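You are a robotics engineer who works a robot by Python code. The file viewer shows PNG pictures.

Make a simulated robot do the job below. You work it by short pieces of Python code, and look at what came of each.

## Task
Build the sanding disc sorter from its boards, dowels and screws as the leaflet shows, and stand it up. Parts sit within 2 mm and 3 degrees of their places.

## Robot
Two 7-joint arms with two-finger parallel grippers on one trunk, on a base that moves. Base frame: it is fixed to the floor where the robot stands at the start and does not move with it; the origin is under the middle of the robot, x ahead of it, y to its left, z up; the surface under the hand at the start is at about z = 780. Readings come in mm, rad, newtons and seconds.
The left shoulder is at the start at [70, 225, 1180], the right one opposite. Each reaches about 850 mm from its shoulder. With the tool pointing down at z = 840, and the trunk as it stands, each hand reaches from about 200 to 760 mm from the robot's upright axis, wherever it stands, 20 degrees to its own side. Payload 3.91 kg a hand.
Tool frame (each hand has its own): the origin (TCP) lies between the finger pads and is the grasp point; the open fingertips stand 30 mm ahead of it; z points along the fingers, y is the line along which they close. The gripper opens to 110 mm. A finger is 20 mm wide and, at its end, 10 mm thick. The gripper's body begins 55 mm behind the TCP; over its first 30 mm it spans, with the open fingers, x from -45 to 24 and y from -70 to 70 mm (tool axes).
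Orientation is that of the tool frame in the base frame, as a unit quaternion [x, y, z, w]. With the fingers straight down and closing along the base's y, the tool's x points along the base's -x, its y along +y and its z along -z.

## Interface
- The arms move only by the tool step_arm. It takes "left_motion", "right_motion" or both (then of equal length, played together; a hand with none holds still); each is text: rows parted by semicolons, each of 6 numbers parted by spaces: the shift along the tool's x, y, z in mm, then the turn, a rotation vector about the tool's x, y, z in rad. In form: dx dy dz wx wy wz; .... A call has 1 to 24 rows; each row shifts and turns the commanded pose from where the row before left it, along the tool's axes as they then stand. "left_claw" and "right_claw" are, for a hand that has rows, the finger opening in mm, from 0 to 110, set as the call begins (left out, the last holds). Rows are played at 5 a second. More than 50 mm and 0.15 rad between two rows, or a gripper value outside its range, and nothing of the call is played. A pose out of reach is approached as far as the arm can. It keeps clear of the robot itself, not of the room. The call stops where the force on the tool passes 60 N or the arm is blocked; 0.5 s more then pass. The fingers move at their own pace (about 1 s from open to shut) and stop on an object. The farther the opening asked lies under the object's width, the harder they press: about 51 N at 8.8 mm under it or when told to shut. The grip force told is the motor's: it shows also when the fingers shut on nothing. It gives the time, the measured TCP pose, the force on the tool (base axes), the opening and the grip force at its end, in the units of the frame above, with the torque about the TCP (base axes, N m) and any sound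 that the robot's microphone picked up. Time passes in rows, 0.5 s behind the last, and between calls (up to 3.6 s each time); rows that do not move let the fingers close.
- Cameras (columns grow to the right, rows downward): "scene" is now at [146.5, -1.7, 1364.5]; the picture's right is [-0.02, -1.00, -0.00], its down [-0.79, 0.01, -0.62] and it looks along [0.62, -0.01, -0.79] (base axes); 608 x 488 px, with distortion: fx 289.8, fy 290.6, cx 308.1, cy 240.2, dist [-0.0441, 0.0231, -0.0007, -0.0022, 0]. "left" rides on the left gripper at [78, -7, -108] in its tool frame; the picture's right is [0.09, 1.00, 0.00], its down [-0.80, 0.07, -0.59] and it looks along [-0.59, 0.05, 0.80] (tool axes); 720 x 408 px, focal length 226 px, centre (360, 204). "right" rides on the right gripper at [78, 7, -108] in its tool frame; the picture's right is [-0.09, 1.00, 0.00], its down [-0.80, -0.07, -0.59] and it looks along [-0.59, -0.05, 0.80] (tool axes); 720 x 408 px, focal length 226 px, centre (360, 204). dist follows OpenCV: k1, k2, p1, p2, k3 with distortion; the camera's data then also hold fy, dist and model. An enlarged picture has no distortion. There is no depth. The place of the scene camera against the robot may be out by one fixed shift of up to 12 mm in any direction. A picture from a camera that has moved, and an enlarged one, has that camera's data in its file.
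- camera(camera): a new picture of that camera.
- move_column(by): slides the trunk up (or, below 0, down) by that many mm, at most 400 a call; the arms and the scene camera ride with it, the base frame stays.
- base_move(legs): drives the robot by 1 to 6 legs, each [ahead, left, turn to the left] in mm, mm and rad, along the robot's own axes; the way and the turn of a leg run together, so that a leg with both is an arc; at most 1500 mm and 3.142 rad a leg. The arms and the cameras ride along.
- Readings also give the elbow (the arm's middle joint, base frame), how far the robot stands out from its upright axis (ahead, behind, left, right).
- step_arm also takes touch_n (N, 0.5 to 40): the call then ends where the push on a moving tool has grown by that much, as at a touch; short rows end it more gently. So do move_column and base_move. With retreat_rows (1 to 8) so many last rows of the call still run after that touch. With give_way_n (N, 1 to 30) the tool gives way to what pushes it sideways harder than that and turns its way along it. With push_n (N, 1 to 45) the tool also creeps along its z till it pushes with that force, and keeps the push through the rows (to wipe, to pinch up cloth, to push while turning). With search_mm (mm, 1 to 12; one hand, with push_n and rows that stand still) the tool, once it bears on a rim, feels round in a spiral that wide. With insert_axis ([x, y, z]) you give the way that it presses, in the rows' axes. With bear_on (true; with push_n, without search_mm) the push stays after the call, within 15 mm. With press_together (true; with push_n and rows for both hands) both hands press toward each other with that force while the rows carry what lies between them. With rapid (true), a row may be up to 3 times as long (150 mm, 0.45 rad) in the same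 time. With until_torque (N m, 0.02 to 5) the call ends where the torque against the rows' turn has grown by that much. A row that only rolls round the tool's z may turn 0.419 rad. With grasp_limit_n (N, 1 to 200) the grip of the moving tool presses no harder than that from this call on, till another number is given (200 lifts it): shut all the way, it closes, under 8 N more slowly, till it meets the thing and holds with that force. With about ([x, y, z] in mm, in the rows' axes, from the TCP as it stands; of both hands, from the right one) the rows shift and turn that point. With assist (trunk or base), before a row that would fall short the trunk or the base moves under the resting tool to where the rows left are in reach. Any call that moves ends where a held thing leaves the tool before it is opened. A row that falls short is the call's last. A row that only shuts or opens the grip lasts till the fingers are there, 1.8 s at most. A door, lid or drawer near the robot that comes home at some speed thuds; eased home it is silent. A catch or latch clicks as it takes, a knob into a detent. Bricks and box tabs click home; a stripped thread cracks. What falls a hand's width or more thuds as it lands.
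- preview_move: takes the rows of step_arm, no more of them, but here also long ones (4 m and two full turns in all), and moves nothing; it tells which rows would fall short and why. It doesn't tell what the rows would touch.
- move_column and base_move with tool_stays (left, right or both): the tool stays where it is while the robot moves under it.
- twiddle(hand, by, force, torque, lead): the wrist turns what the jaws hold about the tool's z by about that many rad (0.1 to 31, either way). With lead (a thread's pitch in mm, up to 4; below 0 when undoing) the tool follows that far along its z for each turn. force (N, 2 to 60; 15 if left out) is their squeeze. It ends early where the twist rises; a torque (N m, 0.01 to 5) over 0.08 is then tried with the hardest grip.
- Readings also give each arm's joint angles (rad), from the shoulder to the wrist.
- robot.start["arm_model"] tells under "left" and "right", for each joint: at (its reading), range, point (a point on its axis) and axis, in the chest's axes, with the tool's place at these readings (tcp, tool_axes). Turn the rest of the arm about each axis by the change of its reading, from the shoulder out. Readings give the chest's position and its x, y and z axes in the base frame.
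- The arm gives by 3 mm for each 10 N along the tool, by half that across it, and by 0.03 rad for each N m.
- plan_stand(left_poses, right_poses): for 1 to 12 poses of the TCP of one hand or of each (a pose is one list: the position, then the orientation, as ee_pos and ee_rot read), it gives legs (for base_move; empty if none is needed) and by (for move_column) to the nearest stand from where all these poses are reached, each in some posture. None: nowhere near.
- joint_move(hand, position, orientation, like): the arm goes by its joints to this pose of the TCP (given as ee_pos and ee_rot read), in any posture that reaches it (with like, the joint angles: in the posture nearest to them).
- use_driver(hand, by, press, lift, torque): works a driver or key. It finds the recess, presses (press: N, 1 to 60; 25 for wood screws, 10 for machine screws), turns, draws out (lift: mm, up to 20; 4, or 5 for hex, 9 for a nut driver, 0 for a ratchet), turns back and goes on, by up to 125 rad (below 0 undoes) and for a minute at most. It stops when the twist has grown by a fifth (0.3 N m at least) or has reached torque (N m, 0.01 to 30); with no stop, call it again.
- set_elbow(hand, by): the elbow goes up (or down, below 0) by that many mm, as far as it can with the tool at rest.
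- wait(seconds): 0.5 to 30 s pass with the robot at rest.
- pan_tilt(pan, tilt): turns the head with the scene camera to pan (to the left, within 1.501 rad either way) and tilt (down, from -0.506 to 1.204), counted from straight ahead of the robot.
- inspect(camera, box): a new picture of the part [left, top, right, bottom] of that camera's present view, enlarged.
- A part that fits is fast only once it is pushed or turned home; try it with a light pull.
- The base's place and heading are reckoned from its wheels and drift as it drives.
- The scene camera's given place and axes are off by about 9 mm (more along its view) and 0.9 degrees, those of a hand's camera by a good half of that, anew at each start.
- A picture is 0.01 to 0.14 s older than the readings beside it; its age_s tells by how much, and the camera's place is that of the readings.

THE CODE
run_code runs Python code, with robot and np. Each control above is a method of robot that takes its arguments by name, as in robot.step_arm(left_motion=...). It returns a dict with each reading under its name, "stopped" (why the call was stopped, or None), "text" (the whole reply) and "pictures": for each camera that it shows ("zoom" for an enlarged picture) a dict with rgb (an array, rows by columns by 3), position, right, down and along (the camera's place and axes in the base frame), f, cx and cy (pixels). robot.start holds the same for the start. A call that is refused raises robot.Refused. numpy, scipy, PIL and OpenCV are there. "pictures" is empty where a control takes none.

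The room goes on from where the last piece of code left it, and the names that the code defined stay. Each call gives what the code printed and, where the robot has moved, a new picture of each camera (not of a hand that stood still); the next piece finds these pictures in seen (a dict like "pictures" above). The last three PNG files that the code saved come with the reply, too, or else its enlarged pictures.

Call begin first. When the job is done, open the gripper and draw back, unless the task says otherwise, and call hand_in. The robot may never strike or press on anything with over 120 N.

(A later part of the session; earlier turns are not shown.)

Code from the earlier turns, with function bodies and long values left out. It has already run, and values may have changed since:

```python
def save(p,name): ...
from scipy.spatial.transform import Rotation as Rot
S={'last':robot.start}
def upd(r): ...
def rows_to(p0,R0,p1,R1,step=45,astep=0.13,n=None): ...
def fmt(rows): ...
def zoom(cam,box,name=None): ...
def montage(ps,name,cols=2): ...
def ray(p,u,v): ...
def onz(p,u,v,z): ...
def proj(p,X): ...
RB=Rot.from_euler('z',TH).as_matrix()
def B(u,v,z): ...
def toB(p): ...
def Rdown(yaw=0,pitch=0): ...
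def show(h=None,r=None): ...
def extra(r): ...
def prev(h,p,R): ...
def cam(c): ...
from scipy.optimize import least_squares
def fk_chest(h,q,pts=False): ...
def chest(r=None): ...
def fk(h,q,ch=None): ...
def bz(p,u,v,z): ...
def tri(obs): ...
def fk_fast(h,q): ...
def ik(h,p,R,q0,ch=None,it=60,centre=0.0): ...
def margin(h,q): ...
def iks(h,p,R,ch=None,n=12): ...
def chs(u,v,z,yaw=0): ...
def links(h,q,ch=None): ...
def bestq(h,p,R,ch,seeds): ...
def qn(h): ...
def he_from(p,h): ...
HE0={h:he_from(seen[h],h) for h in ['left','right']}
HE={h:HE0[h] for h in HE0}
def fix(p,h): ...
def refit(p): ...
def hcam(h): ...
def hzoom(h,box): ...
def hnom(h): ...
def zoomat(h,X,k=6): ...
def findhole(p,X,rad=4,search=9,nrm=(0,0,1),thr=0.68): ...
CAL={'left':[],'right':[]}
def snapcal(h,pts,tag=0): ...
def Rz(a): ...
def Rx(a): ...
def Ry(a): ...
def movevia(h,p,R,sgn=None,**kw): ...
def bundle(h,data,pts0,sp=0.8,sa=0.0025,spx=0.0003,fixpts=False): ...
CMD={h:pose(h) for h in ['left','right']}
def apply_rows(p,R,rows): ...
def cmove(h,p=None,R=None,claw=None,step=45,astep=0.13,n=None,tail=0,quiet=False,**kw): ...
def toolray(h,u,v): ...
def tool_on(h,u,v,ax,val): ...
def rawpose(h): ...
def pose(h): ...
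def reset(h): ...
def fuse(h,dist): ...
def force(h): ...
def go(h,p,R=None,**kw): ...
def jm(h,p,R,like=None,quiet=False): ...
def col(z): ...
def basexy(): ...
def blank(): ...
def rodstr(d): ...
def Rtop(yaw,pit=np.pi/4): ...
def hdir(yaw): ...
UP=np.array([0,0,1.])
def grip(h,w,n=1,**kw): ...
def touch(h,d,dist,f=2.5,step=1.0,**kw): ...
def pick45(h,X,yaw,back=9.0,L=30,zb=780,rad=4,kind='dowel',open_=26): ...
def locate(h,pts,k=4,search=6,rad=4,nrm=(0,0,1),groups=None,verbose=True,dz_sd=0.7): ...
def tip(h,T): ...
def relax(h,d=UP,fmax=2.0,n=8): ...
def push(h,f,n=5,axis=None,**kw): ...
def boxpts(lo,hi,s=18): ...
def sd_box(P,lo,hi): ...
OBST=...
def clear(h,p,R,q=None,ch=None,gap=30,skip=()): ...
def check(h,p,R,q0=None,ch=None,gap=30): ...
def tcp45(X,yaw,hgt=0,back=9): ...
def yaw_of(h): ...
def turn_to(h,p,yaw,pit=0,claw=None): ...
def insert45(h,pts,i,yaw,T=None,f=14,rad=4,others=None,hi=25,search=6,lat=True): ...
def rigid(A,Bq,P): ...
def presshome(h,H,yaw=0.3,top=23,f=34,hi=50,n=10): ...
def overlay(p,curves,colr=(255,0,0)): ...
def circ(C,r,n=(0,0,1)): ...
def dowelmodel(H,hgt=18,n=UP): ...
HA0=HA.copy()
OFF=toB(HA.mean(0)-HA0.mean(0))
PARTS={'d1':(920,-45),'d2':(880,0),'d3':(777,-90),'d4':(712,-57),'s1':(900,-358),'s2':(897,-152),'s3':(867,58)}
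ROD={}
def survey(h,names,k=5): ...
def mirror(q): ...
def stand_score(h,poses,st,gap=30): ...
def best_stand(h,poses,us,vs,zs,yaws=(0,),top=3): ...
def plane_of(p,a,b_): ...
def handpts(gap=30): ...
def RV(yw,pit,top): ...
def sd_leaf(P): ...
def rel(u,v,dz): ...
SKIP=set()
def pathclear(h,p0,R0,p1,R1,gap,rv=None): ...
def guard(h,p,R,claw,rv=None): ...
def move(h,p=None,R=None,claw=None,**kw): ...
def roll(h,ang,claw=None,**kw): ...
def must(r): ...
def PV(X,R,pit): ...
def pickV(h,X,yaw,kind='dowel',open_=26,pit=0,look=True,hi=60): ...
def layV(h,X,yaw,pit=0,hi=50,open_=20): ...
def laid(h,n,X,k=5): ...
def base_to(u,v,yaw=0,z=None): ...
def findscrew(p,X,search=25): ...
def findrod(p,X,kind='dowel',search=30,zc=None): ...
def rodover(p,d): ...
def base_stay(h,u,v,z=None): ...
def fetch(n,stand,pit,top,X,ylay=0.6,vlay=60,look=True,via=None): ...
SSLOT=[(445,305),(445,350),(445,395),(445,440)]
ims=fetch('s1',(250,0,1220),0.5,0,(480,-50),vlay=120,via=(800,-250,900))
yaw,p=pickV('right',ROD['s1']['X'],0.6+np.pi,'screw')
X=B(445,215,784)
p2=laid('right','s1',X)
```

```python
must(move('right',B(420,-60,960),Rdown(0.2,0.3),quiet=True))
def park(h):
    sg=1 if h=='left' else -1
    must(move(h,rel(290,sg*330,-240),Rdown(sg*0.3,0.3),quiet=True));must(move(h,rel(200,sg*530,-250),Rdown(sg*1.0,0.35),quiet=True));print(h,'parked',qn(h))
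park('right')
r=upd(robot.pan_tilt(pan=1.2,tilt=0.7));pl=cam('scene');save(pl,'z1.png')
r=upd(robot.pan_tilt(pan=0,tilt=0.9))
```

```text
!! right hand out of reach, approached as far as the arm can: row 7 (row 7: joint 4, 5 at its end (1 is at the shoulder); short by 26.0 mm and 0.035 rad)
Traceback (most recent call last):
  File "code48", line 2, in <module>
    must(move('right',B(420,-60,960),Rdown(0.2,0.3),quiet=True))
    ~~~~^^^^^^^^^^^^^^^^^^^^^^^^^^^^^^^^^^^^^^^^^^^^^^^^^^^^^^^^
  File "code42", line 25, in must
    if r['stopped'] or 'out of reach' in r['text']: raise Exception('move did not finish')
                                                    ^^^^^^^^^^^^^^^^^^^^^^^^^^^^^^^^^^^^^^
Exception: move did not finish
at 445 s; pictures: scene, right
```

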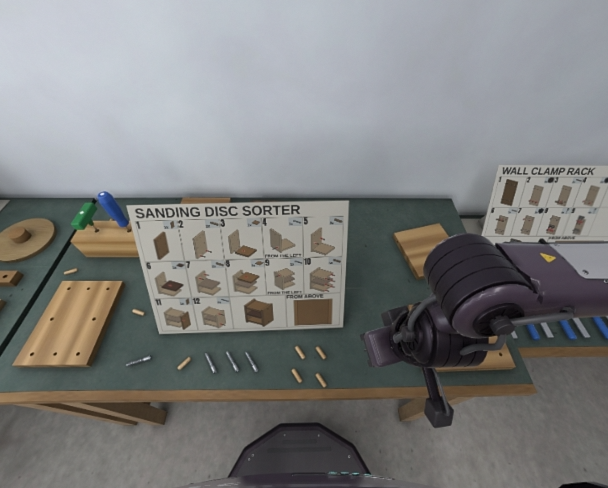

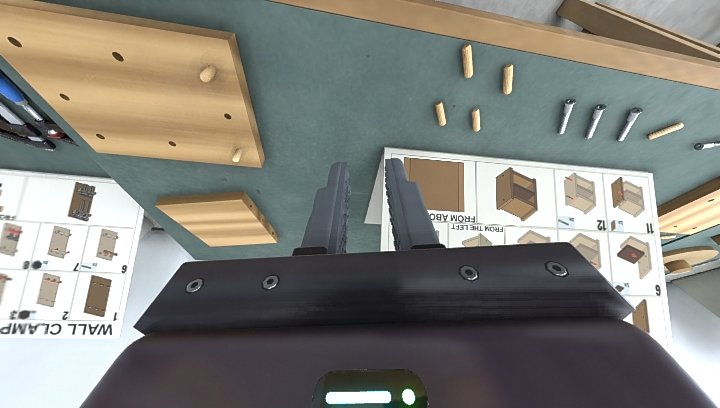

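```python
if '_guard' not in globals(): _guard=guard
def guard(h,p,R,claw,rv=None):
    _guard(h,p,R,claw,rv)
    p0,R0=CMD[h]
    if rv is None:
        rows=rows_to(p0,R0,p,R)
        if len(rows)>24: rows=rows_to(p0,R0,p,R,n=24)
    else:
        n=int(np.ceil(np.linalg.norm(rv)/0.4));rows=[[0,0,0]+list(rv/n)]*n
    t=robot.preview_move(**{h+'_motion':fmt(rows)})['text']
    if 'every row is in reach' not in t: raise Exception('to %s: %s'%(toB(p).round(),t))
def park(h):
    sg=1 if h=='left' else -1
    must(move(h,rel(370,sg*330,-270),Rdown(sg*0.1,0.2),quiet=True));must(move(h,rel(220,sg*530,-290),Rdown(sg*0.9,0.3),quiet=True));print(h,'parked',qn(h))
must(move('right',B(490,-60,960),Rdown(0.2,0.2),quiet=True))
park('right')
r=upd(robot.pan_tilt(pan=1.2,tilt=0.7));pl=cam('scene');save(pl,'z1.png')
r=upd(robot.pan_tilt(pan=0,tilt=0.9))
```

```text
right parked [ 1.326  2.265 -1.58   2.267 -1.127 -0.239  2.442]
at 454 s; pictures: scene, right, z1.png
```

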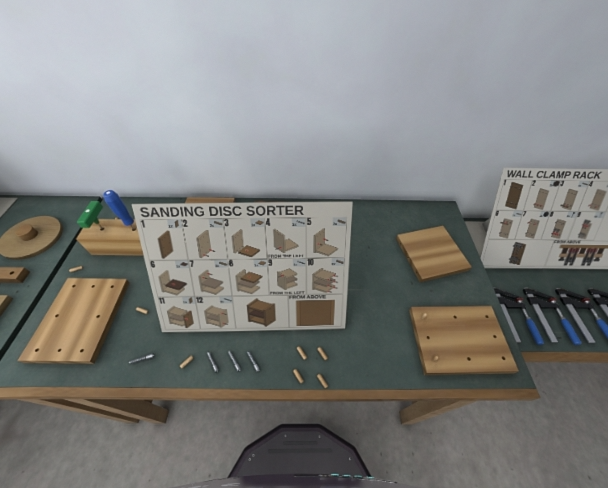

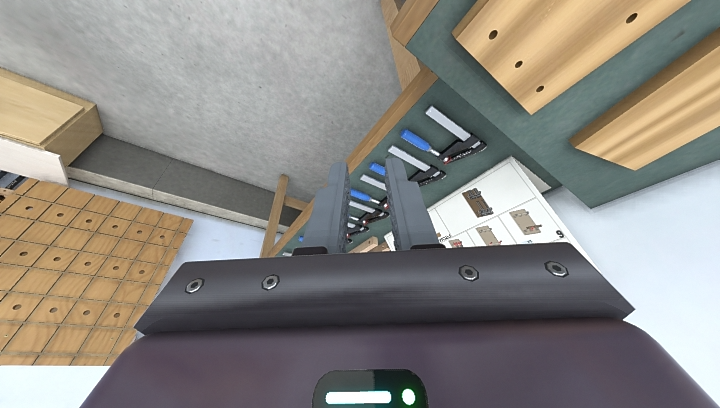

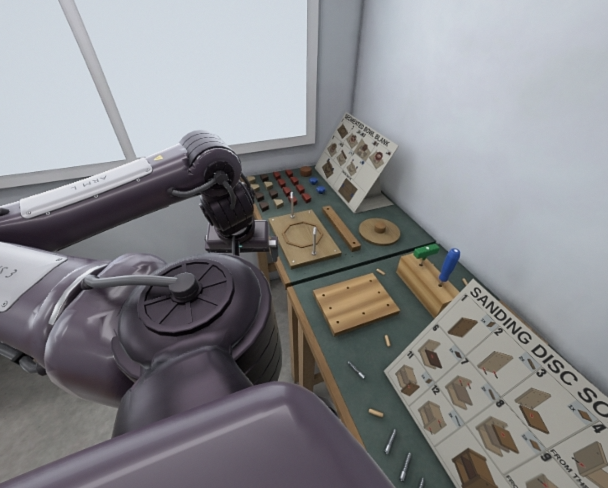

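```python
OBST['bolts']=((440,880,780),(620,1250,900))
base_to(20,450,z=1290)
must(move('left',rel(330,400,-250),Rdown(0.4,0.2),claw=110,quiet=True))
go('left',B(500,670,950),Rdown(0,0));print(qn('left'))
HE['left']=(HE0['left'][0],HE0['left'][1])
p=hzoom('left',[220,40,520,210])
HB=np.array([B(538+a,668+b_,798) for a,b_ in [(78,48),(78,0),(78,-48),(0,48),(0,-48),(-78,48),(-78,0),(-78,-48)]])
for X in HB:
    d=findhole(p,X,search=22); print(None if d is None else (toB(d['X']),d['r'],d['res']))
save(p,'z1.png')
```

```text
base [ 12.91  451.369   0.003]
left p [501.  670.3 949.8] z [-0.     0.002 -1.   ] y [-0.001  1.     0.002] F [-0.2  0.2  0.2] M [ 0.01  0.   -0.01] gap 110.2 0.1
[-1.136  2.557  0.698  1.763 -0.902  0.237  2.667]
None
(array([618.793, 682.831, 798.   ]), np.float64(3.787280599226995), np.float64(0.034472814719223116))
(array([618.804, 634.165, 798.   ]), np.float64(3.502873522185583), np.float64(0.027796670757561592))
None
None
None
(array([460.717, 683.468, 798.   ]), np.float64(3.8627579654380053), np.float64(0.03108972840669981))
(array([460.625, 634.786, 798.   ]), np.float64(3.5680560473237506), np.float64(0.03125066732232109))
at 465 s; pictures: scene, right, left, z1.png
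```

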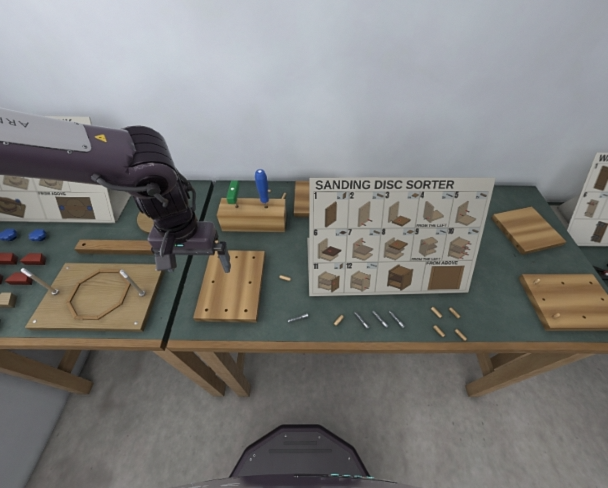

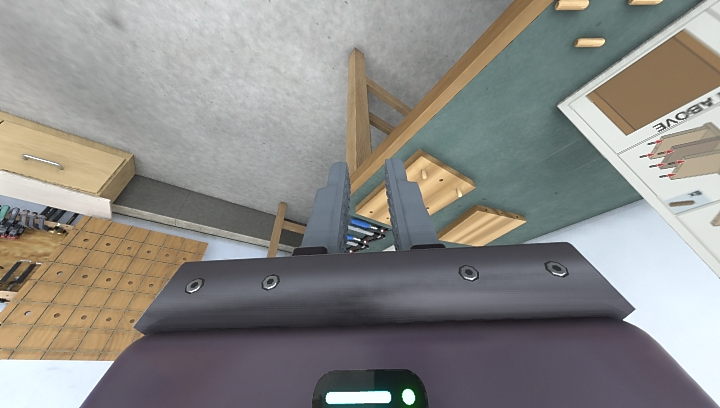

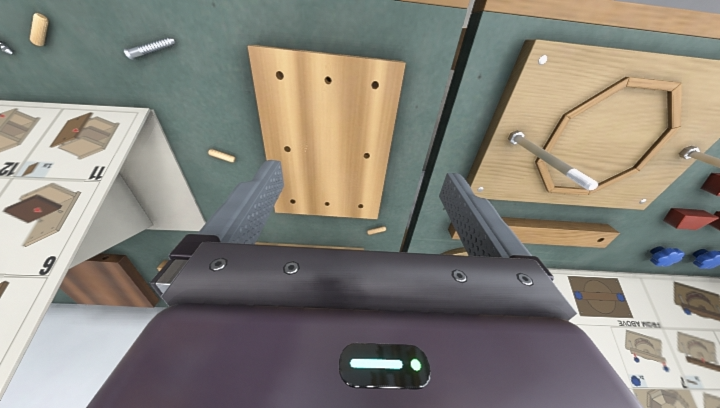

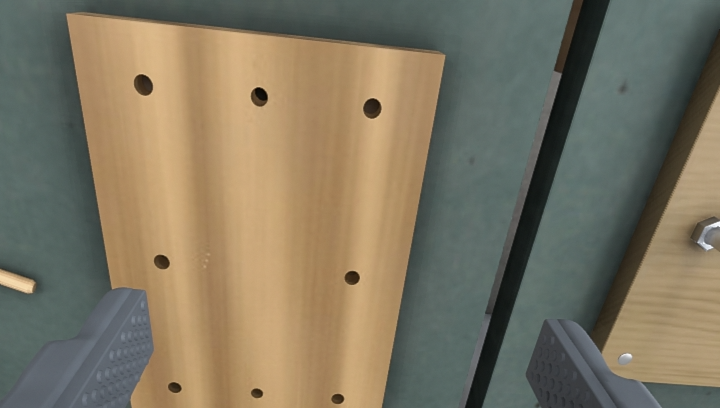

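```python
p=hcam('left');print('leaflet corner',bz(p,152,108,780),bz(p,205,230,780),'d8',bz(p,38,30,784),'bolt',bz(p,517,137,800),'edge',bz(p,467,8,780))
must(move('left',rel(330,400,-220),Rdown(0.3,0.2),quiet=True));print(qn('left'))
sols=iks('left',*pose('left'));print([s_.round(2) for s_ in sols])
```

```text
leaflet corner [510.1 427.7 780. ] [705.  427.8 780. ] d8 [444.  354.1 784. ] bolt [499.7 856.3 800. ] edge [391.3 762.4 780. ]
[ 0.525  2.012 -0.579  2.365 -1.157  0.105  2.489]
[array([ 0.41,  2.06, -0.5 ,  2.36, -1.09,  0.12,  2.51])]
at 468 s; pictures: scene, left
```

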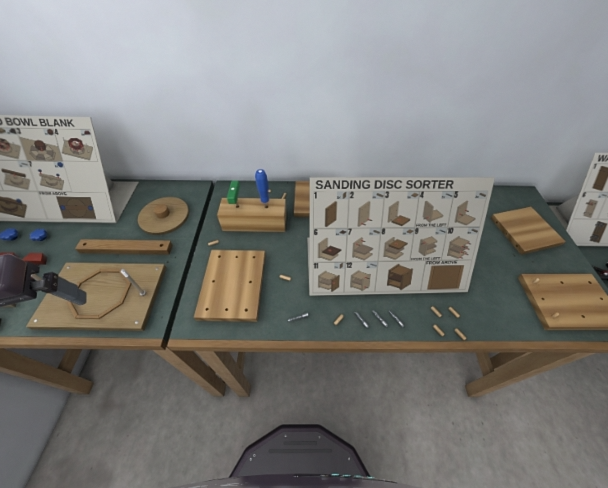

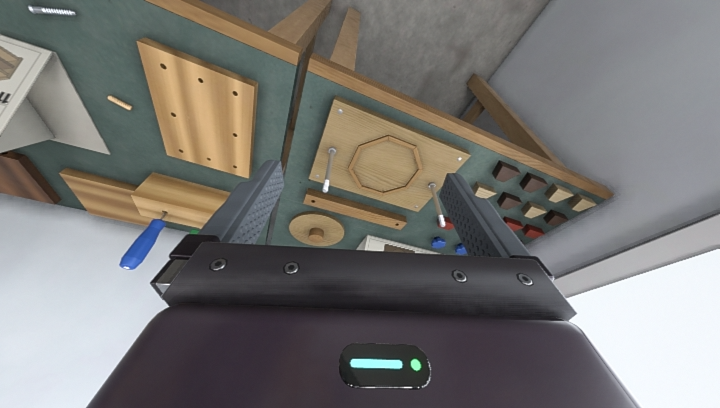

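```python
OBST['bolts']=((470,835,780),(540,1200,905));OBST['block']=((715,480,780),(800,690,850));OBST['drivers']=((725,530,850),(800,670,990))
QN=np.array([1.8,0.8,-2.1,1.9,-1.1,0,2.6])
jm('left',B(480,680,1040),Rdown(0,0),like=QN)
HB=np.array([B(539.7+a,634.5+b_,798) for a,b_ in [(78,48),(78,0),(78,-48),(0,48),(0,-48),(-78,48),(-78,0),(-78,-48)]])
C0=HB.mean(0)
plan=[(0,0,0,(45,0,140)),(0,0,0,(35,0,250)),(0,0,0,(-10,40,170)),(0.5,0,0,(35,0,160)),(1.0,0,0,(35,0,150)),(1.57,0,0,(35,0,130)),(2.3,0,0,(35,0,190)),(3.14,0,0,(35,0,130)),
 (0,0.4,3.14,(35,0,150)),(0,0.6,3.14,(-10,0,130)),(0.4,0.6,3.14,(25,0,130)),(0.4,0.5,2.0,(25,0,170)),(0.4,0.4,1.0,(25,0,170)),(0.5,0.4,0,(35,0,150)),(0,0.2,0,(35,0,130))]
for yaw,pit,rl,off in plan:
    R=Rdown(-yaw,pit)@Rz(rl);p=C0-R@np.array(off,float)
    try: r=move('left',p,R,quiet=True,tail=1)
    except Exception as e: print('skip',str(e)[:150]);continue
    reset('left')
    print(snapcal('left',HB),qn('left'),r['stopped'])
    if r['stopped']: break
blank()
```

```text
left p [ 480.1  680.5 1040.9] z [ 0.    -0.002 -1.   ] y [-0.003  1.    -0.002] F [-0.1  1.  -1. ] M [-0.01 -0.    0.  ] gap 110.2 0.1
   q [ 2.051  0.805 -2.128  1.88  -1.278  0.251  2.592]
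5 [ 1.7    0.426 -2.122  1.279 -1.119  0.25   2.442] None
5 [ 1.932  0.483 -2.075  1.41  -1.293  0.365  2.468] None
8 [ 1.792  0.476 -2.073  1.573 -1.169  0.194  2.658] None
6 [ 1.805  0.412 -2.194  1.396 -1.079  0.29   2.059] None
7 [ 1.799  0.401 -2.199  1.426 -1.065  0.286  1.604] None
8 [ 1.759  0.419 -2.187  1.494 -1.04   0.209  1.075] None
7 [ 1.936  0.501 -2.197  1.686 -1.094  0.267  0.421] None
5 [ 1.81   0.569 -2.22   1.681 -1.031  0.141 -0.482] None
5 [ 1.717  0.834 -2.19   2.131 -0.909 -0.545 -0.415] None
8 [ 1.613  0.866 -2.197  2.108 -0.698 -0.805 -0.588] None
8 [ 1.421  1.234 -2.129  2.119 -0.311 -0.527 -1.491] None
7 [ 1.464  1.189 -1.894  2.211 -0.777 -0.522 -0.03 ] None
8 [ 1.438  1.028 -1.717  2.058 -1.019 -0.398  1.08 ] None
6 [ 1.335  1.016 -1.606  1.906 -0.993 -0.321  1.84 ] None
5 [ 1.354  0.703 -1.583  1.597 -1.286 -0.323  2.417] None
at 495 s; pictures: scene, left, n.png
```

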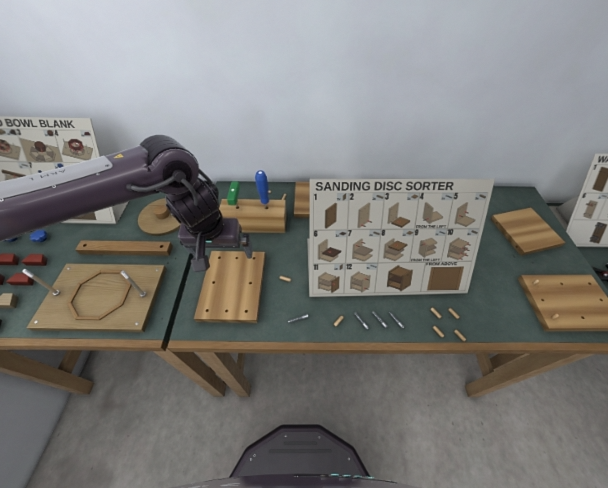

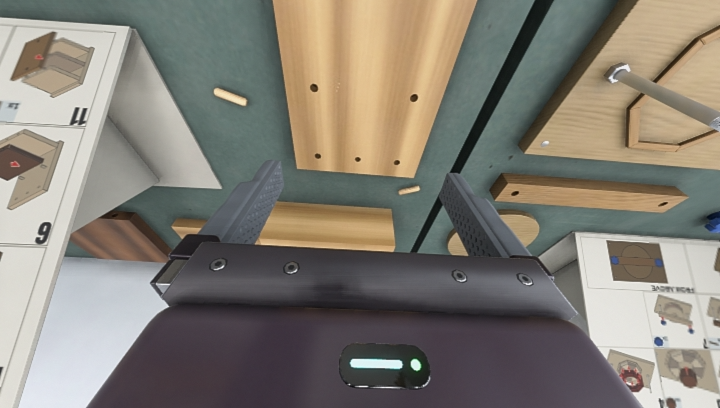

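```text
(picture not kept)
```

```python
def bundle2(h,data,pts0,model,sp=0.7,sa=0.0013,spx=0.0003):
    n=len(data);c0,R0=HE0[h];cen=pts0.mean(0)
    a,b_=model-model.mean(0),pts0-cen;Rm=Rz(np.arctan2((a[:,0]*b_[:,1]-a[:,1]*b_[:,0]).sum(),(a[:,:2]*b_[:,:2]).sum()))
    def unpack(x): return c0+x[:3],R0@Rot.from_rotvec(x[3:6]).as_matrix(),a@(Rz(x[9])@Rm).T+cen+x[6:9],x[10:].reshape(n,6)
    def res(x):
        c,Rc,P,D=unpack(x);out=[x[:3]/20,x[3:6]/0.03]
        for d,dd in zip(data,D):
            t,R=d['tool'];t=t+dd[:3];R=Rot.from_rotvec(dd[3:]).as_matrix()@R
            idx=list(d['obs']);Q=(P[idx]-(t+R@c))@(R@Rc)
            out+=[((Q[:,:2]/Q[:,2:]-np.array([d['obs'][i] for i in idx]))/spx).ravel(),dd[:3]/sp,dd[3:]/sa]
        return np.concatenate(out)
    s=least_squares(res,np.zeros(10+6*n),x_scale='jac',loss='soft_l1',f_scale=3)
    return unpack(s.x),s,np.sqrt(np.diag(np.linalg.inv(s.jac.T@s.jac)))
MB=np.array([(a,b_,0) for a,b_ in [(78,48),(78,0),(78,-48),(0,48),(0,-48),(-78,48),(-78,0),(-78,-48)]],float)
MA=np.array([(a,b_,0) for a,b_ in [(48,78),(48,0),(48,-78),(0,78),(0,-78),(-48,78),(-48,0),(-48,-78)]],float)
for h,pts,M in [('left',HB,MB),('right',HA0,MA)]:
    (c,Rc,P,D),s,sd=bundle2(h,CAL[h],pts,M)
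    print(h,'c',c,'rot',s.x[3:6],'cost',round(2*s.cost),len(s.fun),'sd',sd[:6],'centre',toB(P.mean(0)),'pose rms',D.std(0).round(4))
    HE[h]=(c,Rc)
    if h=='left': HB=P
a=hzoom('left',[230,150,350,218]);b=hzoom('left',[420,160,540,228])
def padmodel(h,gap):
    t,R=pose(h);return [[t+R@np.array(x,float) for x in [(10,s_*gap/2,-10),(10,s_*gap/2,30),(-10,s_*gap/2,30),(-10,s_*gap/2,-10)]] for s_ in (1,-1)]
montage([overlay(a,padmodel('left',110)),overlay(b,padmodel('left',110))],'m1.png')
```

```text
left c [  79.05    -9.75  -107.579] rot [ 0.    -0.003  0.007] cost 44 292 sd [0.259 0.253 0.867 0.001 0.001 0.002] centre [536.835 633.315 798.916] pose rms [0.326 0.336 0.597 0.001 0.001 0.001]
right c [ 72.827   2.958 -99.082] rot [-0.005 -0.006 -0.005] cost 100 500 sd [0.216 0.197 0.66  0.    0.001 0.001] centre [ 491.632 -245.985  797.812] pose rms [0.537 0.672 0.731 0.001 0.    0.001]
at 495 s; pictures: m1.png
```

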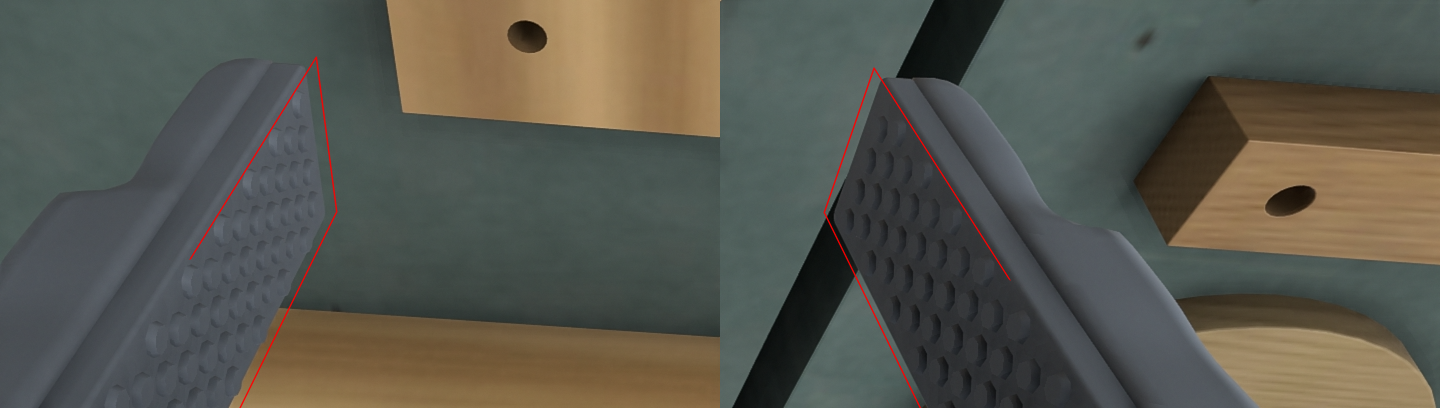

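```python
c,Rc=HE['left'];HE['left']=(c+np.array([0,0,0.7]),Rc);HB[:,2]=798
for (l,t,u,v) in [(230,150,305,67),(230,150,325,218),(420,160,162,79),(420,160,113,218)]: print(tool_on('left',l+u/6,t+v/6,2,30))
must(move('left',B(480,640,1060),Rdown(0,0.2),quiet=True))
p=hcam('left')
z=hzoom('left',[270,90,510,226]);save(z,'z1.png');PD1=z
```

```text
[  9.058 -56.152  30.   ]
[-10.536 -56.258  30.   ]
[ 9.055 56.003 30.   ]
[-10.252  55.963  30.   ]
at 497 s; pictures: scene, left, z1.png
```

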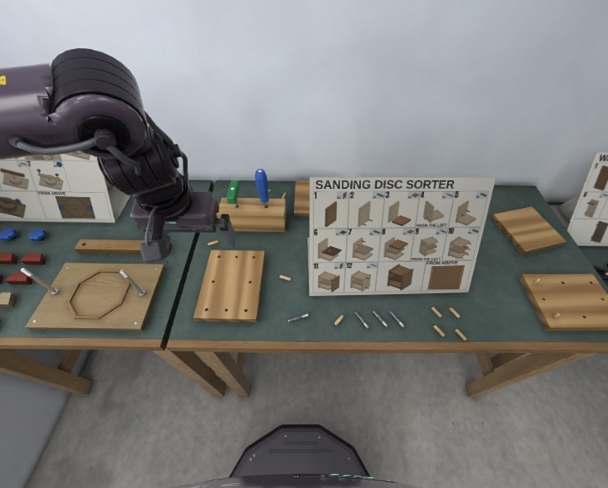

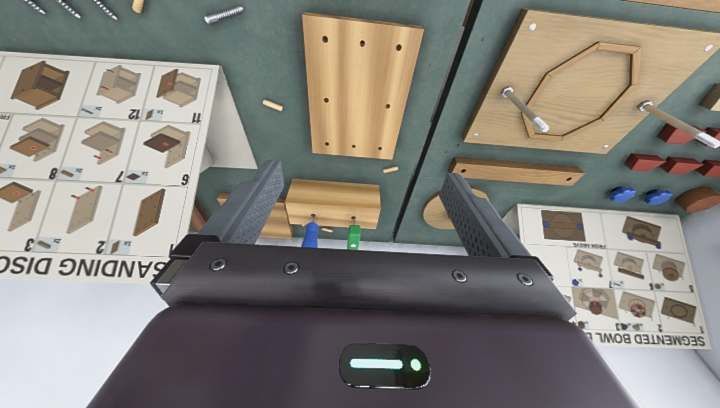

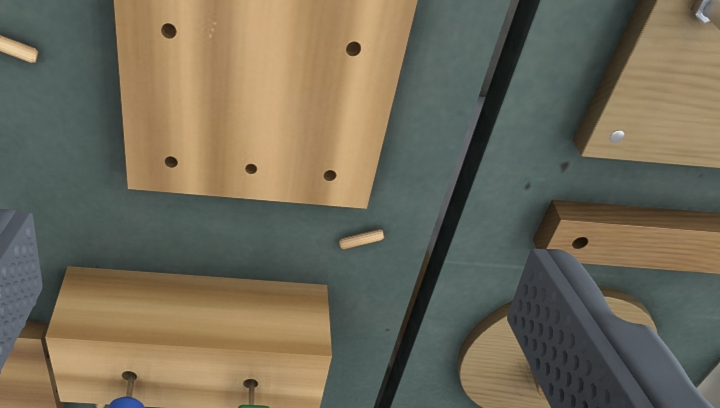

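```python
c,Rc=HE['left'];HE['left']=(c+np.array([0.4,0,0]),Rc)
go('left',B(640,600,990),Rdown(0,0.5),quiet=True)
PD2=hzoom('left',[250,70,550,240]);save(PD2,'z1.png')
```

```text
at 499 s; pictures: scene, left, z1.png
```

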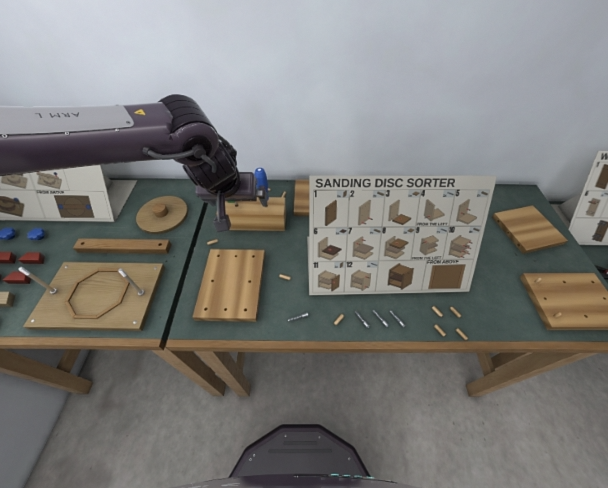

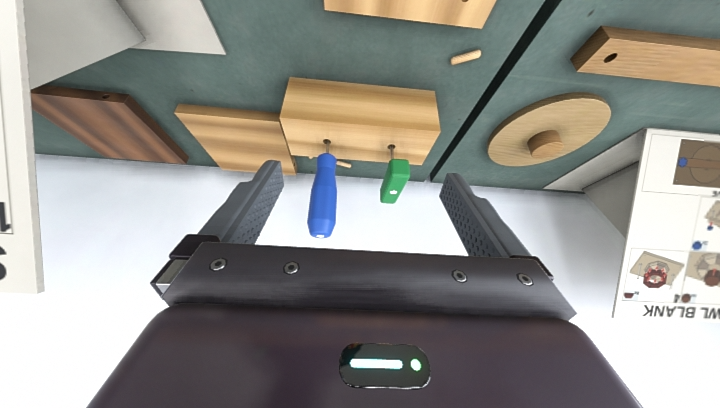

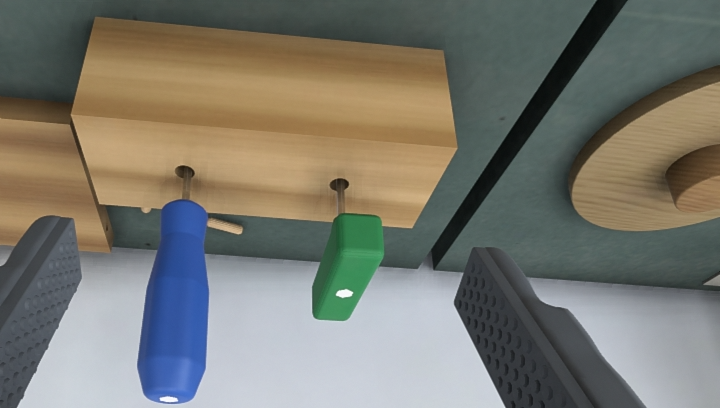

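```python
def onvert(p,u,v,X):
    "point on the vertical through X nearest to the pixel's ray"
    o,d=ray(p,u,v);A=np.c_[d,-UP];t=np.linalg.lstsq(A,X-o,rcond=None)[0];return X+UP*t[1],np.linalg.norm(A@t-(X-o))
c1=onz(PD2,96,17,780);c2=onz(PD2,443,51,780);print(toB(c1),toB(c2))
t1,e=onvert(PD2,71,116,c1);t2,e2=onvert(PD2,457,149,c2);print(toB(t1),e,toB(t2),e2)
zt=(t1[2]+t2[2])/2
print('back corners',bz(PD2,99,205,zt),bz(PD2,413,228,zt))
hb=onz(PD2,185,172,zt);hg=onz(PD2,340,184,zt);print('holes',toB(hb),toB(hg), bz(PD1,129,376,zt),bz(PD1,251,383,zt))
for n,X,uv in [('blue top',hb,(168,399)),('green top',hg,(344,293))]:
    T,e=onvert(PD2,*uv,X);print(n,toB(T),e)
zg=onvert(PD2,344,293,hg)[0][2]
print([bz(PD2,*uv,zg) for uv in [(333,259),(381,262),(347,320),(313,317)]])
a=hzoom('left',[300,130,420,198]);save(a,'z1.png')
```

```text
[720.201 504.381 780.   ] [722.073 693.95  780.   ]
[720.201 504.381 850.804] 0.11124352098884752 [722.073 693.95  850.196] 0.11318144289998643
back corners [790.3 503.2 850.5] [790.5 693.6 850.5]
holes [754.735 556.521 850.5  ] [754.889 641.333 850.5  ] [755.3 556.7 850.5] [755.1 642.  850.5]
blue top [754.735 556.521 977.243] 4.915007508194848
green top [754.889 641.333 918.228] 0.525871423809783
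[array([723.9, 630.6, 918.2]), array([723.6, 652.1, 918.2]), array([785.5, 649.8, 918.2]), array([784.5, 630.9, 918.2])]
at 499 s; pictures: z1.png
```

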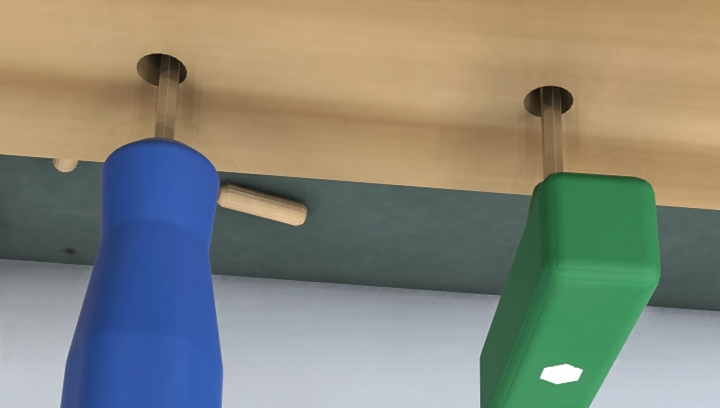

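```python
OBST['block']=((719,502,780),(792,696,851));OBST['drivers']=((736,536,850),(774,577,980));OBST['green']=((719,630,850),(791,653,920))
def sd_leaf(P):
    u,v,z=(P-OFF).T;n=np.array([-275,150])/313.2;n2=np.array([278,40])/280.9;a=(u-512)*n[0]+(z-780)*n[1]
    f=lambda d:np.linalg.norm(np.maximum(d,0),axis=1)+np.minimum(d.max(1),0)
    return np.minimum(f(np.c_[a,(u-714)*n2[0]+(z-780)*n2[1],z-1058,60-v,v-400]),f(np.c_[a,-a-10,z-1058,18-v,v-442]))
OFF=np.zeros(3)
p=hcam('left')
must(move('left',B(560,620,1070),Rdown(0,0.2),quiet=True))
roll('left',np.pi)
must(move('left',B(600,620,1090),Rtop(0,0.5),quiet=True))
base_to(230,400)
must(move('left',B(850,600,1080),Rtop(0,0.55),quiet=True));print(qn('left'))
PARTS.update(d10=(866,510),d11=(893,570),d12=(840,668))
ims=survey('left',['d10','d11','d12'],5)
montage(ims,'m1.png')
```

```text
base [231.119 404.011   0.002]
[ 2.04   0.684 -2.147  1.712 -0.953 -0.147 -0.572]
d10 at [870.7 514.2 784. ] yaw -0.258 L 31.0 W 9.1 ends 8.8/8.8
d11 at [899.5 574.3 784. ] yaw 1.249 L 31.1 W 9.0 ends 8.7/8.7
d12 at [841.2 674.2 784. ] yaw 0.105 L 31.0 W 8.9 ends 8.6/8.7
at 507 s; pictures: scene, right, left, m1.png
```

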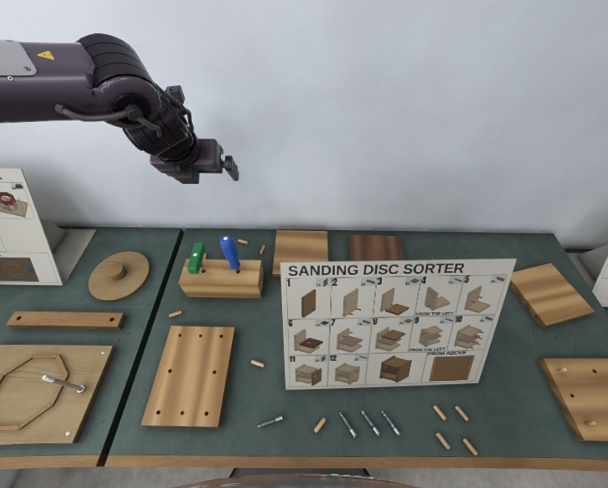

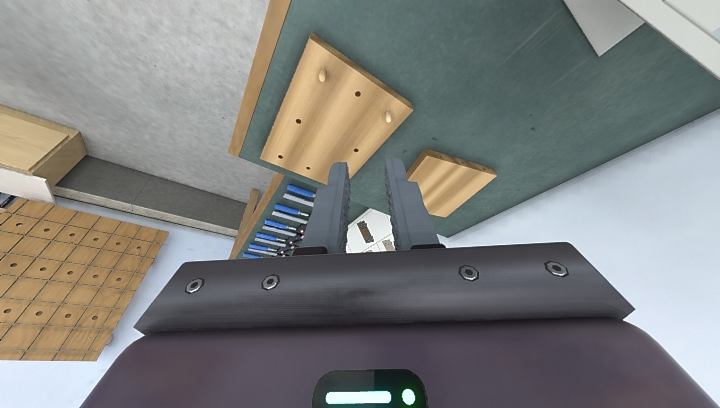

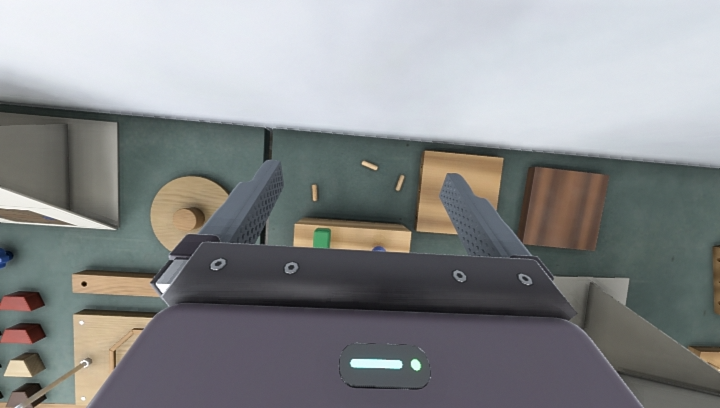

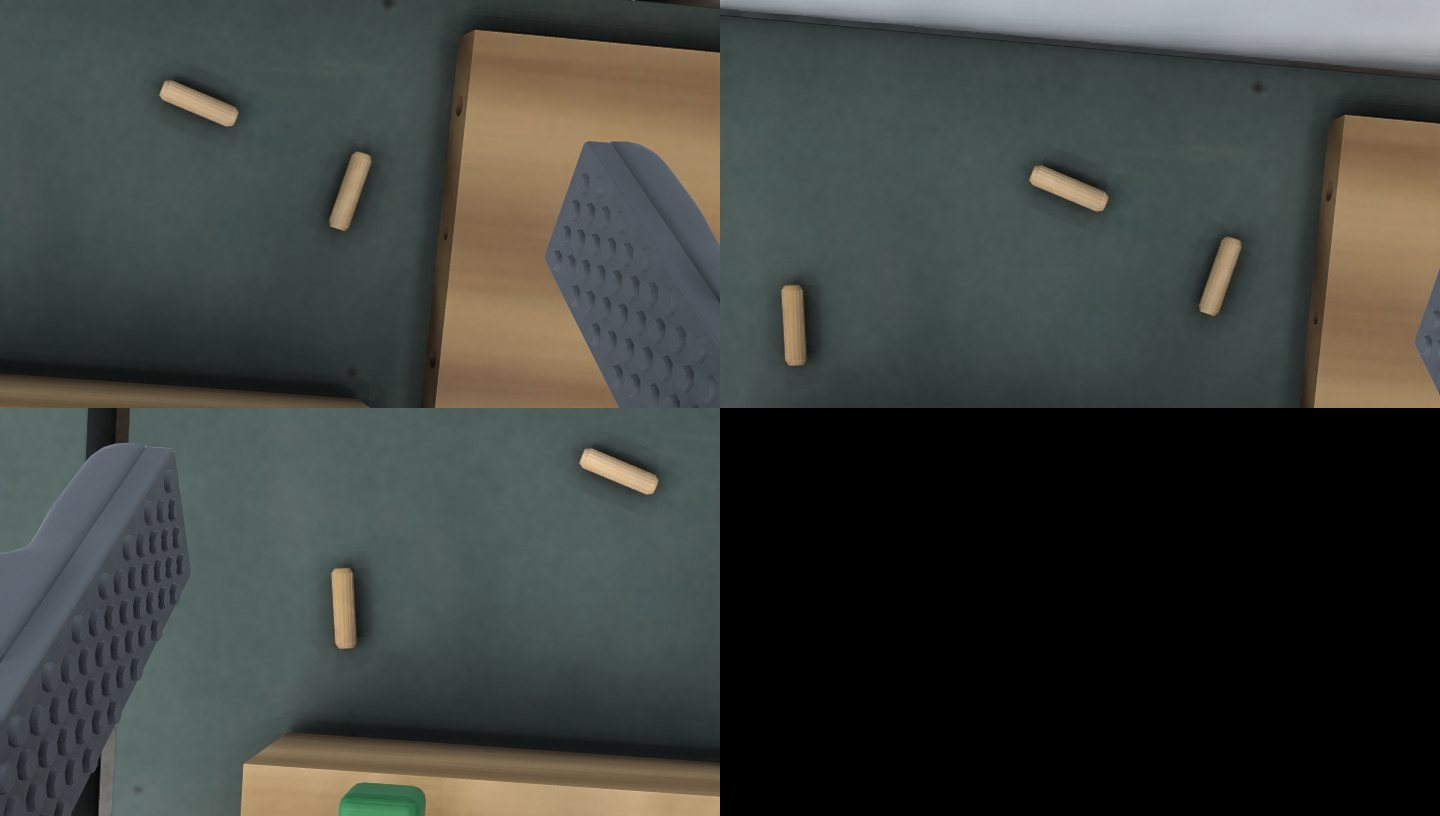

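```python
def ydir(yaw): return RB@np.array([-np.sin(yaw),np.cos(yaw),0])
ch=chs(300,420,1260)
for n,yaw,side,along,gap in [('d12',0.105+np.pi,-18,-5,56),('d11',np.pi/2,20,0,60),('d11',-np.pi/2,-20,0,60),('d10',1.313,0,0,44),('d10',1.313-np.pi,0,0,44)]:
    P=np.r_[ROD[n]['X'][:2],810]+ydir(yaw)*side+hdir(yaw)*along;print(n,yaw)
    s0=QN.copy();s0[6]=np.clip(2.4+((yaw+np.pi)%(2*np.pi)-np.pi)*1 if yaw<0 else 2.4+yaw-2*np.pi,-2.9,2.9)
    q=check('left',P+UP*200,Rdown(yaw,0),s0,ch,gap);q=check('left',P+UP*100,Rdown(yaw,0),q,ch,gap);check('left',P,Rdown(yaw,0),q,ch,gap)
```

```text
d12 3.246592653589793
  check [ 844.  693. 1010.] err 0.000 margin 0.14 [ 1.92  0.71 -2.09  1.46 -1.32  0.29 -0.75] {'wall': 8}
  check [844. 693. 910.] err 0.000 margin 0.22 [ 1.61  0.71 -1.94  1.36 -1.24  0.1  -0.81] {'wall': 8, 'block': 53, 'green': 46}
  check [844. 693. 810.] err 0.000 margin 0.32 [ 1.31  0.64 -1.79  1.14 -1.15 -0.04 -0.95] {'wall': 8, 'block': 15, 'green': 8}
d11 1.5707963267948966
  check [ 879.  574. 1010.] err 0.000 margin 0.24 [ 1.91  0.34 -2.15  1.28 -1.22  0.44 -2.23] {'wall': 17}
  check [879. 574. 910.] err 0.000 margin 0.31 [ 1.66  0.34 -2.08  1.17 -1.16  0.26 -2.28] {'wall': 17, 'block': 52, 'drivers': 47, 'green': 55}
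  check [879. 574. 810.] err 0.000 margin 0.40 [ 1.41  0.26 -2.04  0.93 -1.07  0.17 -2.39] {'wall': 17, 'block': 32, 'drivers': 47, 'green': 32}
d11 -1.5707963267948966
  check [ 879.  574. 1010.] err 0.000 margin 0.19 [ 1.88  0.36 -2.09  1.26 -1.27  0.4   0.89] {'wall': 17}
  check [879. 574. 910.] err 0.000 margin 0.24 [ 1.61  0.36 -1.98  1.14 -1.23  0.19  0.81] {'wall': 17, 'block': 52, 'drivers': 47}
  check [879. 574. 810.] err 0.000 margin 0.29 [ 1.32  0.28 -1.83  0.87 -1.17  0.02  0.63] {'wall': 17, 'block': 32, 'drivers': 47, 'green': 38}
d10 1.313
  check [ 871.  514. 1010.] err 0.000 margin 0.29 [ 1.93  0.21 -2.16  1.27 -1.18  0.48 -2.35] {'wall': 16}
  check [871. 514. 910.] err 0.000 margin 0.35 [ 1.68  0.2  -2.12  1.16 -1.12  0.31 -2.4 ] {'wall': 16, 'block': 50, 'drivers': 41}
  check [871. 514. 810.] err 0.000 margin 0.43 [ 1.43  0.12 -2.11  0.92 -1.04  0.22 -2.51] {'wall': 16, 'block': 21, 'drivers': 41}
d10 -1.8285926535897932
  check [ 871.  514. 1010.] err 0.000 margin 0.21 [ 1.88  0.23 -2.08  1.25 -1.25  0.42  0.75] {'wall': 20}
  check [871. 514. 910.] err 0.000 margin 0.25 [ 1.61  0.23 -1.99  1.12 -1.22  0.21  0.67] {'wall': 20, 'block': 50, 'drivers': 41}
  check [871. 514. 810.] err 0.000 margin 0.29 [ 1.32  0.15 -1.85  0.85 -1.18  0.02  0.47] {'wall': 20, 'block': 22, 'drivers': 41}
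at 507 s; pictures: none, as the robot has not moved
```

```python
def boxlines(h,lo,hi):
    t,R=pose(h);C=np.array([[x,y,z] for x in (lo[0],hi[0]) for y in (lo[1],hi[1]) for z in (lo[2],hi[2])],float)
    return [[t+R@C[i],t+R@C[j]] for i in range(8) for j in range(i) if (C[i]!=C[j]).sum()==1]
must(move('left',B(850,620,1080),Rdown(-np.pi/2-0.3,0),claw=56,quiet=True))
ps=cam('scene');t,R=pose('left');uv=proj(ps,t-R[:,2]*60)[0]
z=zoom('scene',[uv[0]-65,uv[1]-55,uv[0]+65,uv[1]+55])
im=overlay(z,boxlines('left',(-45,-58,-85),(24,58,-55))+boxlines('left',(-58,-25,-125),(-20,25,-70))+boxlines('left',(30,-22,-135),(100,22,-92))+padmodel('left',56))
montage([z,im],'m1.png')
```

```text
at 510 s; pictures: scene, left, m1.png
```

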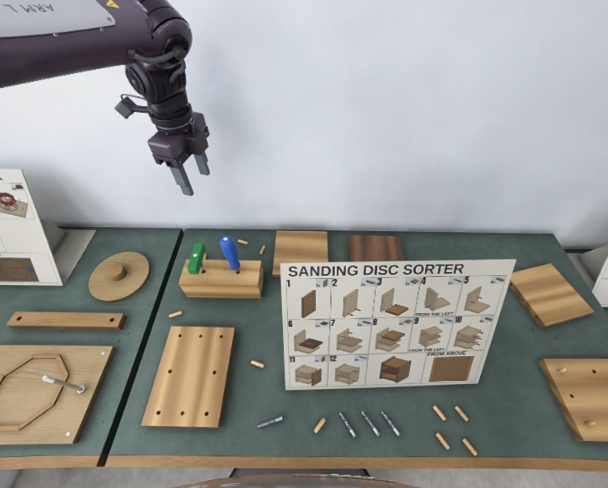

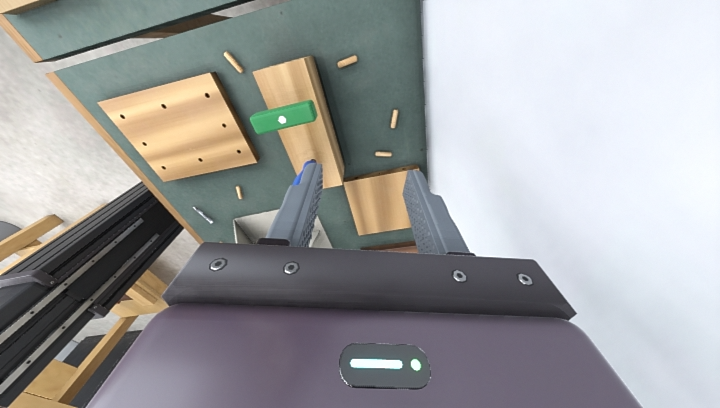

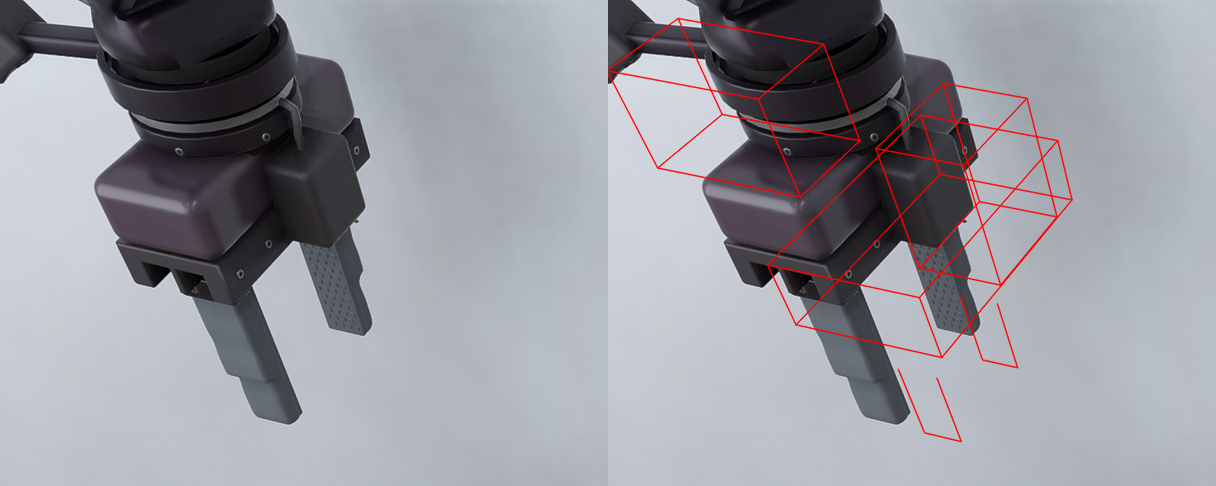

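```python
def handpts(gap=30):
    w=gap/2;hw=max(58,w+16)
    return np.r_[boxpts((-10,w,-55),(10,w+14,30)),boxpts((-10,-w-14,-55),(10,-w,30)),boxpts((-25,-hw,-72),(25,hw,-55)),boxpts((-46,-19,-122),(-20,19,-68)),boxpts((-26,-58,-122),(26,58,-72)),boxpts((64,-26,-152),(114,26,-92)),boxpts((30,-12,-160),(90,12,-135))]
def pickV(h,X,yaw,kind='dowel',open_=26,pit=0,look=True,hi=60,endwise=False,side=0,fixyaw=False,top=None):
    "yaw is the tool's"
    R=Rdown(yaw,pit);off=lambda:ydir(yaw)*side
    if top: must(turn_to(h,PV(X,R,pit)+off()+UP*top,yaw,pit,claw=max(open_,44)))
    must(turn_to(h,PV(X,R,pit)+off()+UP*hi,yaw,pit,claw=max(open_,44 if look else 0)))
    p=None
    if look:
        p=zoomat(h,X,5);d=findrod(p,X,kind,search=15);print('  look',rodstr(d))
        if d is None: save(p,'z1.png');raise Exception('rod not seen')
        if not fixyaw: yaw+=(d['yaw']+np.pi/2*endwise-yaw+np.pi/2)%np.pi-np.pi/2
        X=d['X']
    R=Rdown(yaw,pit);P=PV(X,R,pit)+off()
    must(go(h,P+UP*25,R,claw=open_,quiet=True));must(move(h,P+UP*9.5,R,quiet=True))
    r=touch(h,-UP,13,f=2.0,step=0.7);z=pose(h)[0][2]-P[2]
    if z>2.8: raise Exception('touched early %.1f'%z)
    if side:
        for w in np.arange(open_-6,14,-6): grip(h,float(w),1)
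    grip(h,0,2)
    move(h,pose(h)[0]+UP*hi,step=15,quiet=True)
    print('  touch %.1f'%z,bool(r['stopped']),'gap',S['last'][h+'_finger_gap'])
    if S['last'][h+'_finger_gap']<3: raise Exception('nothing held')
    if top: must(move(h,P+UP*top,quiet=True))
    return yaw,p
must(move('left',B(780,640,1080),Rdown(-np.pi/2,0.1),quiet=True))
base_to(290,410)
must(move('left',B(850,660,1040),Rdown(-np.pi/2,0.1),quiet=True))
ims=survey('left',['d10','d11','d12'],5)
p=hcam('left')
d=ROD['d12'];yaw,p=pickV('left',d['X'],d['yaw']-np.pi/2,open_=44,pit=0.25,endwise=True,top=200)
montage([p,hzoom('left',[305,135,425,203])],'m1.png')
```

```text
base [294.715 412.686   0.001]
d10 at [869.8 516.1 784. ] yaw -0.260 L 31.7 W 10.1 ends 9.7/10.0
d11 at [898.7 576.  784. ] yaw 1.248 L 32.6 W 9.1 ends 9.0/8.9
d12 at [840.8 676.  784. ] yaw 0.109 L 30.9 W 8.7 ends 8.5/8.5
  (close: {'wall': 55, 'green': 13, 'block': 12} )
  look at [840.6 675.  784. ] yaw 0.106 L 30.9 W 9.8 ends 9.7/9.8
  (close: {'wall': 55, 'block': 11, 'green': 7} )
  (close: {'wall': 55, 'block': 10, 'green': 7} )
  (close: {'wall': 55, 'block': 18, 'green': 7} )
  touch 0.7 True gap 28.8
at 527 s; pictures: scene, right, left, m1.png
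```

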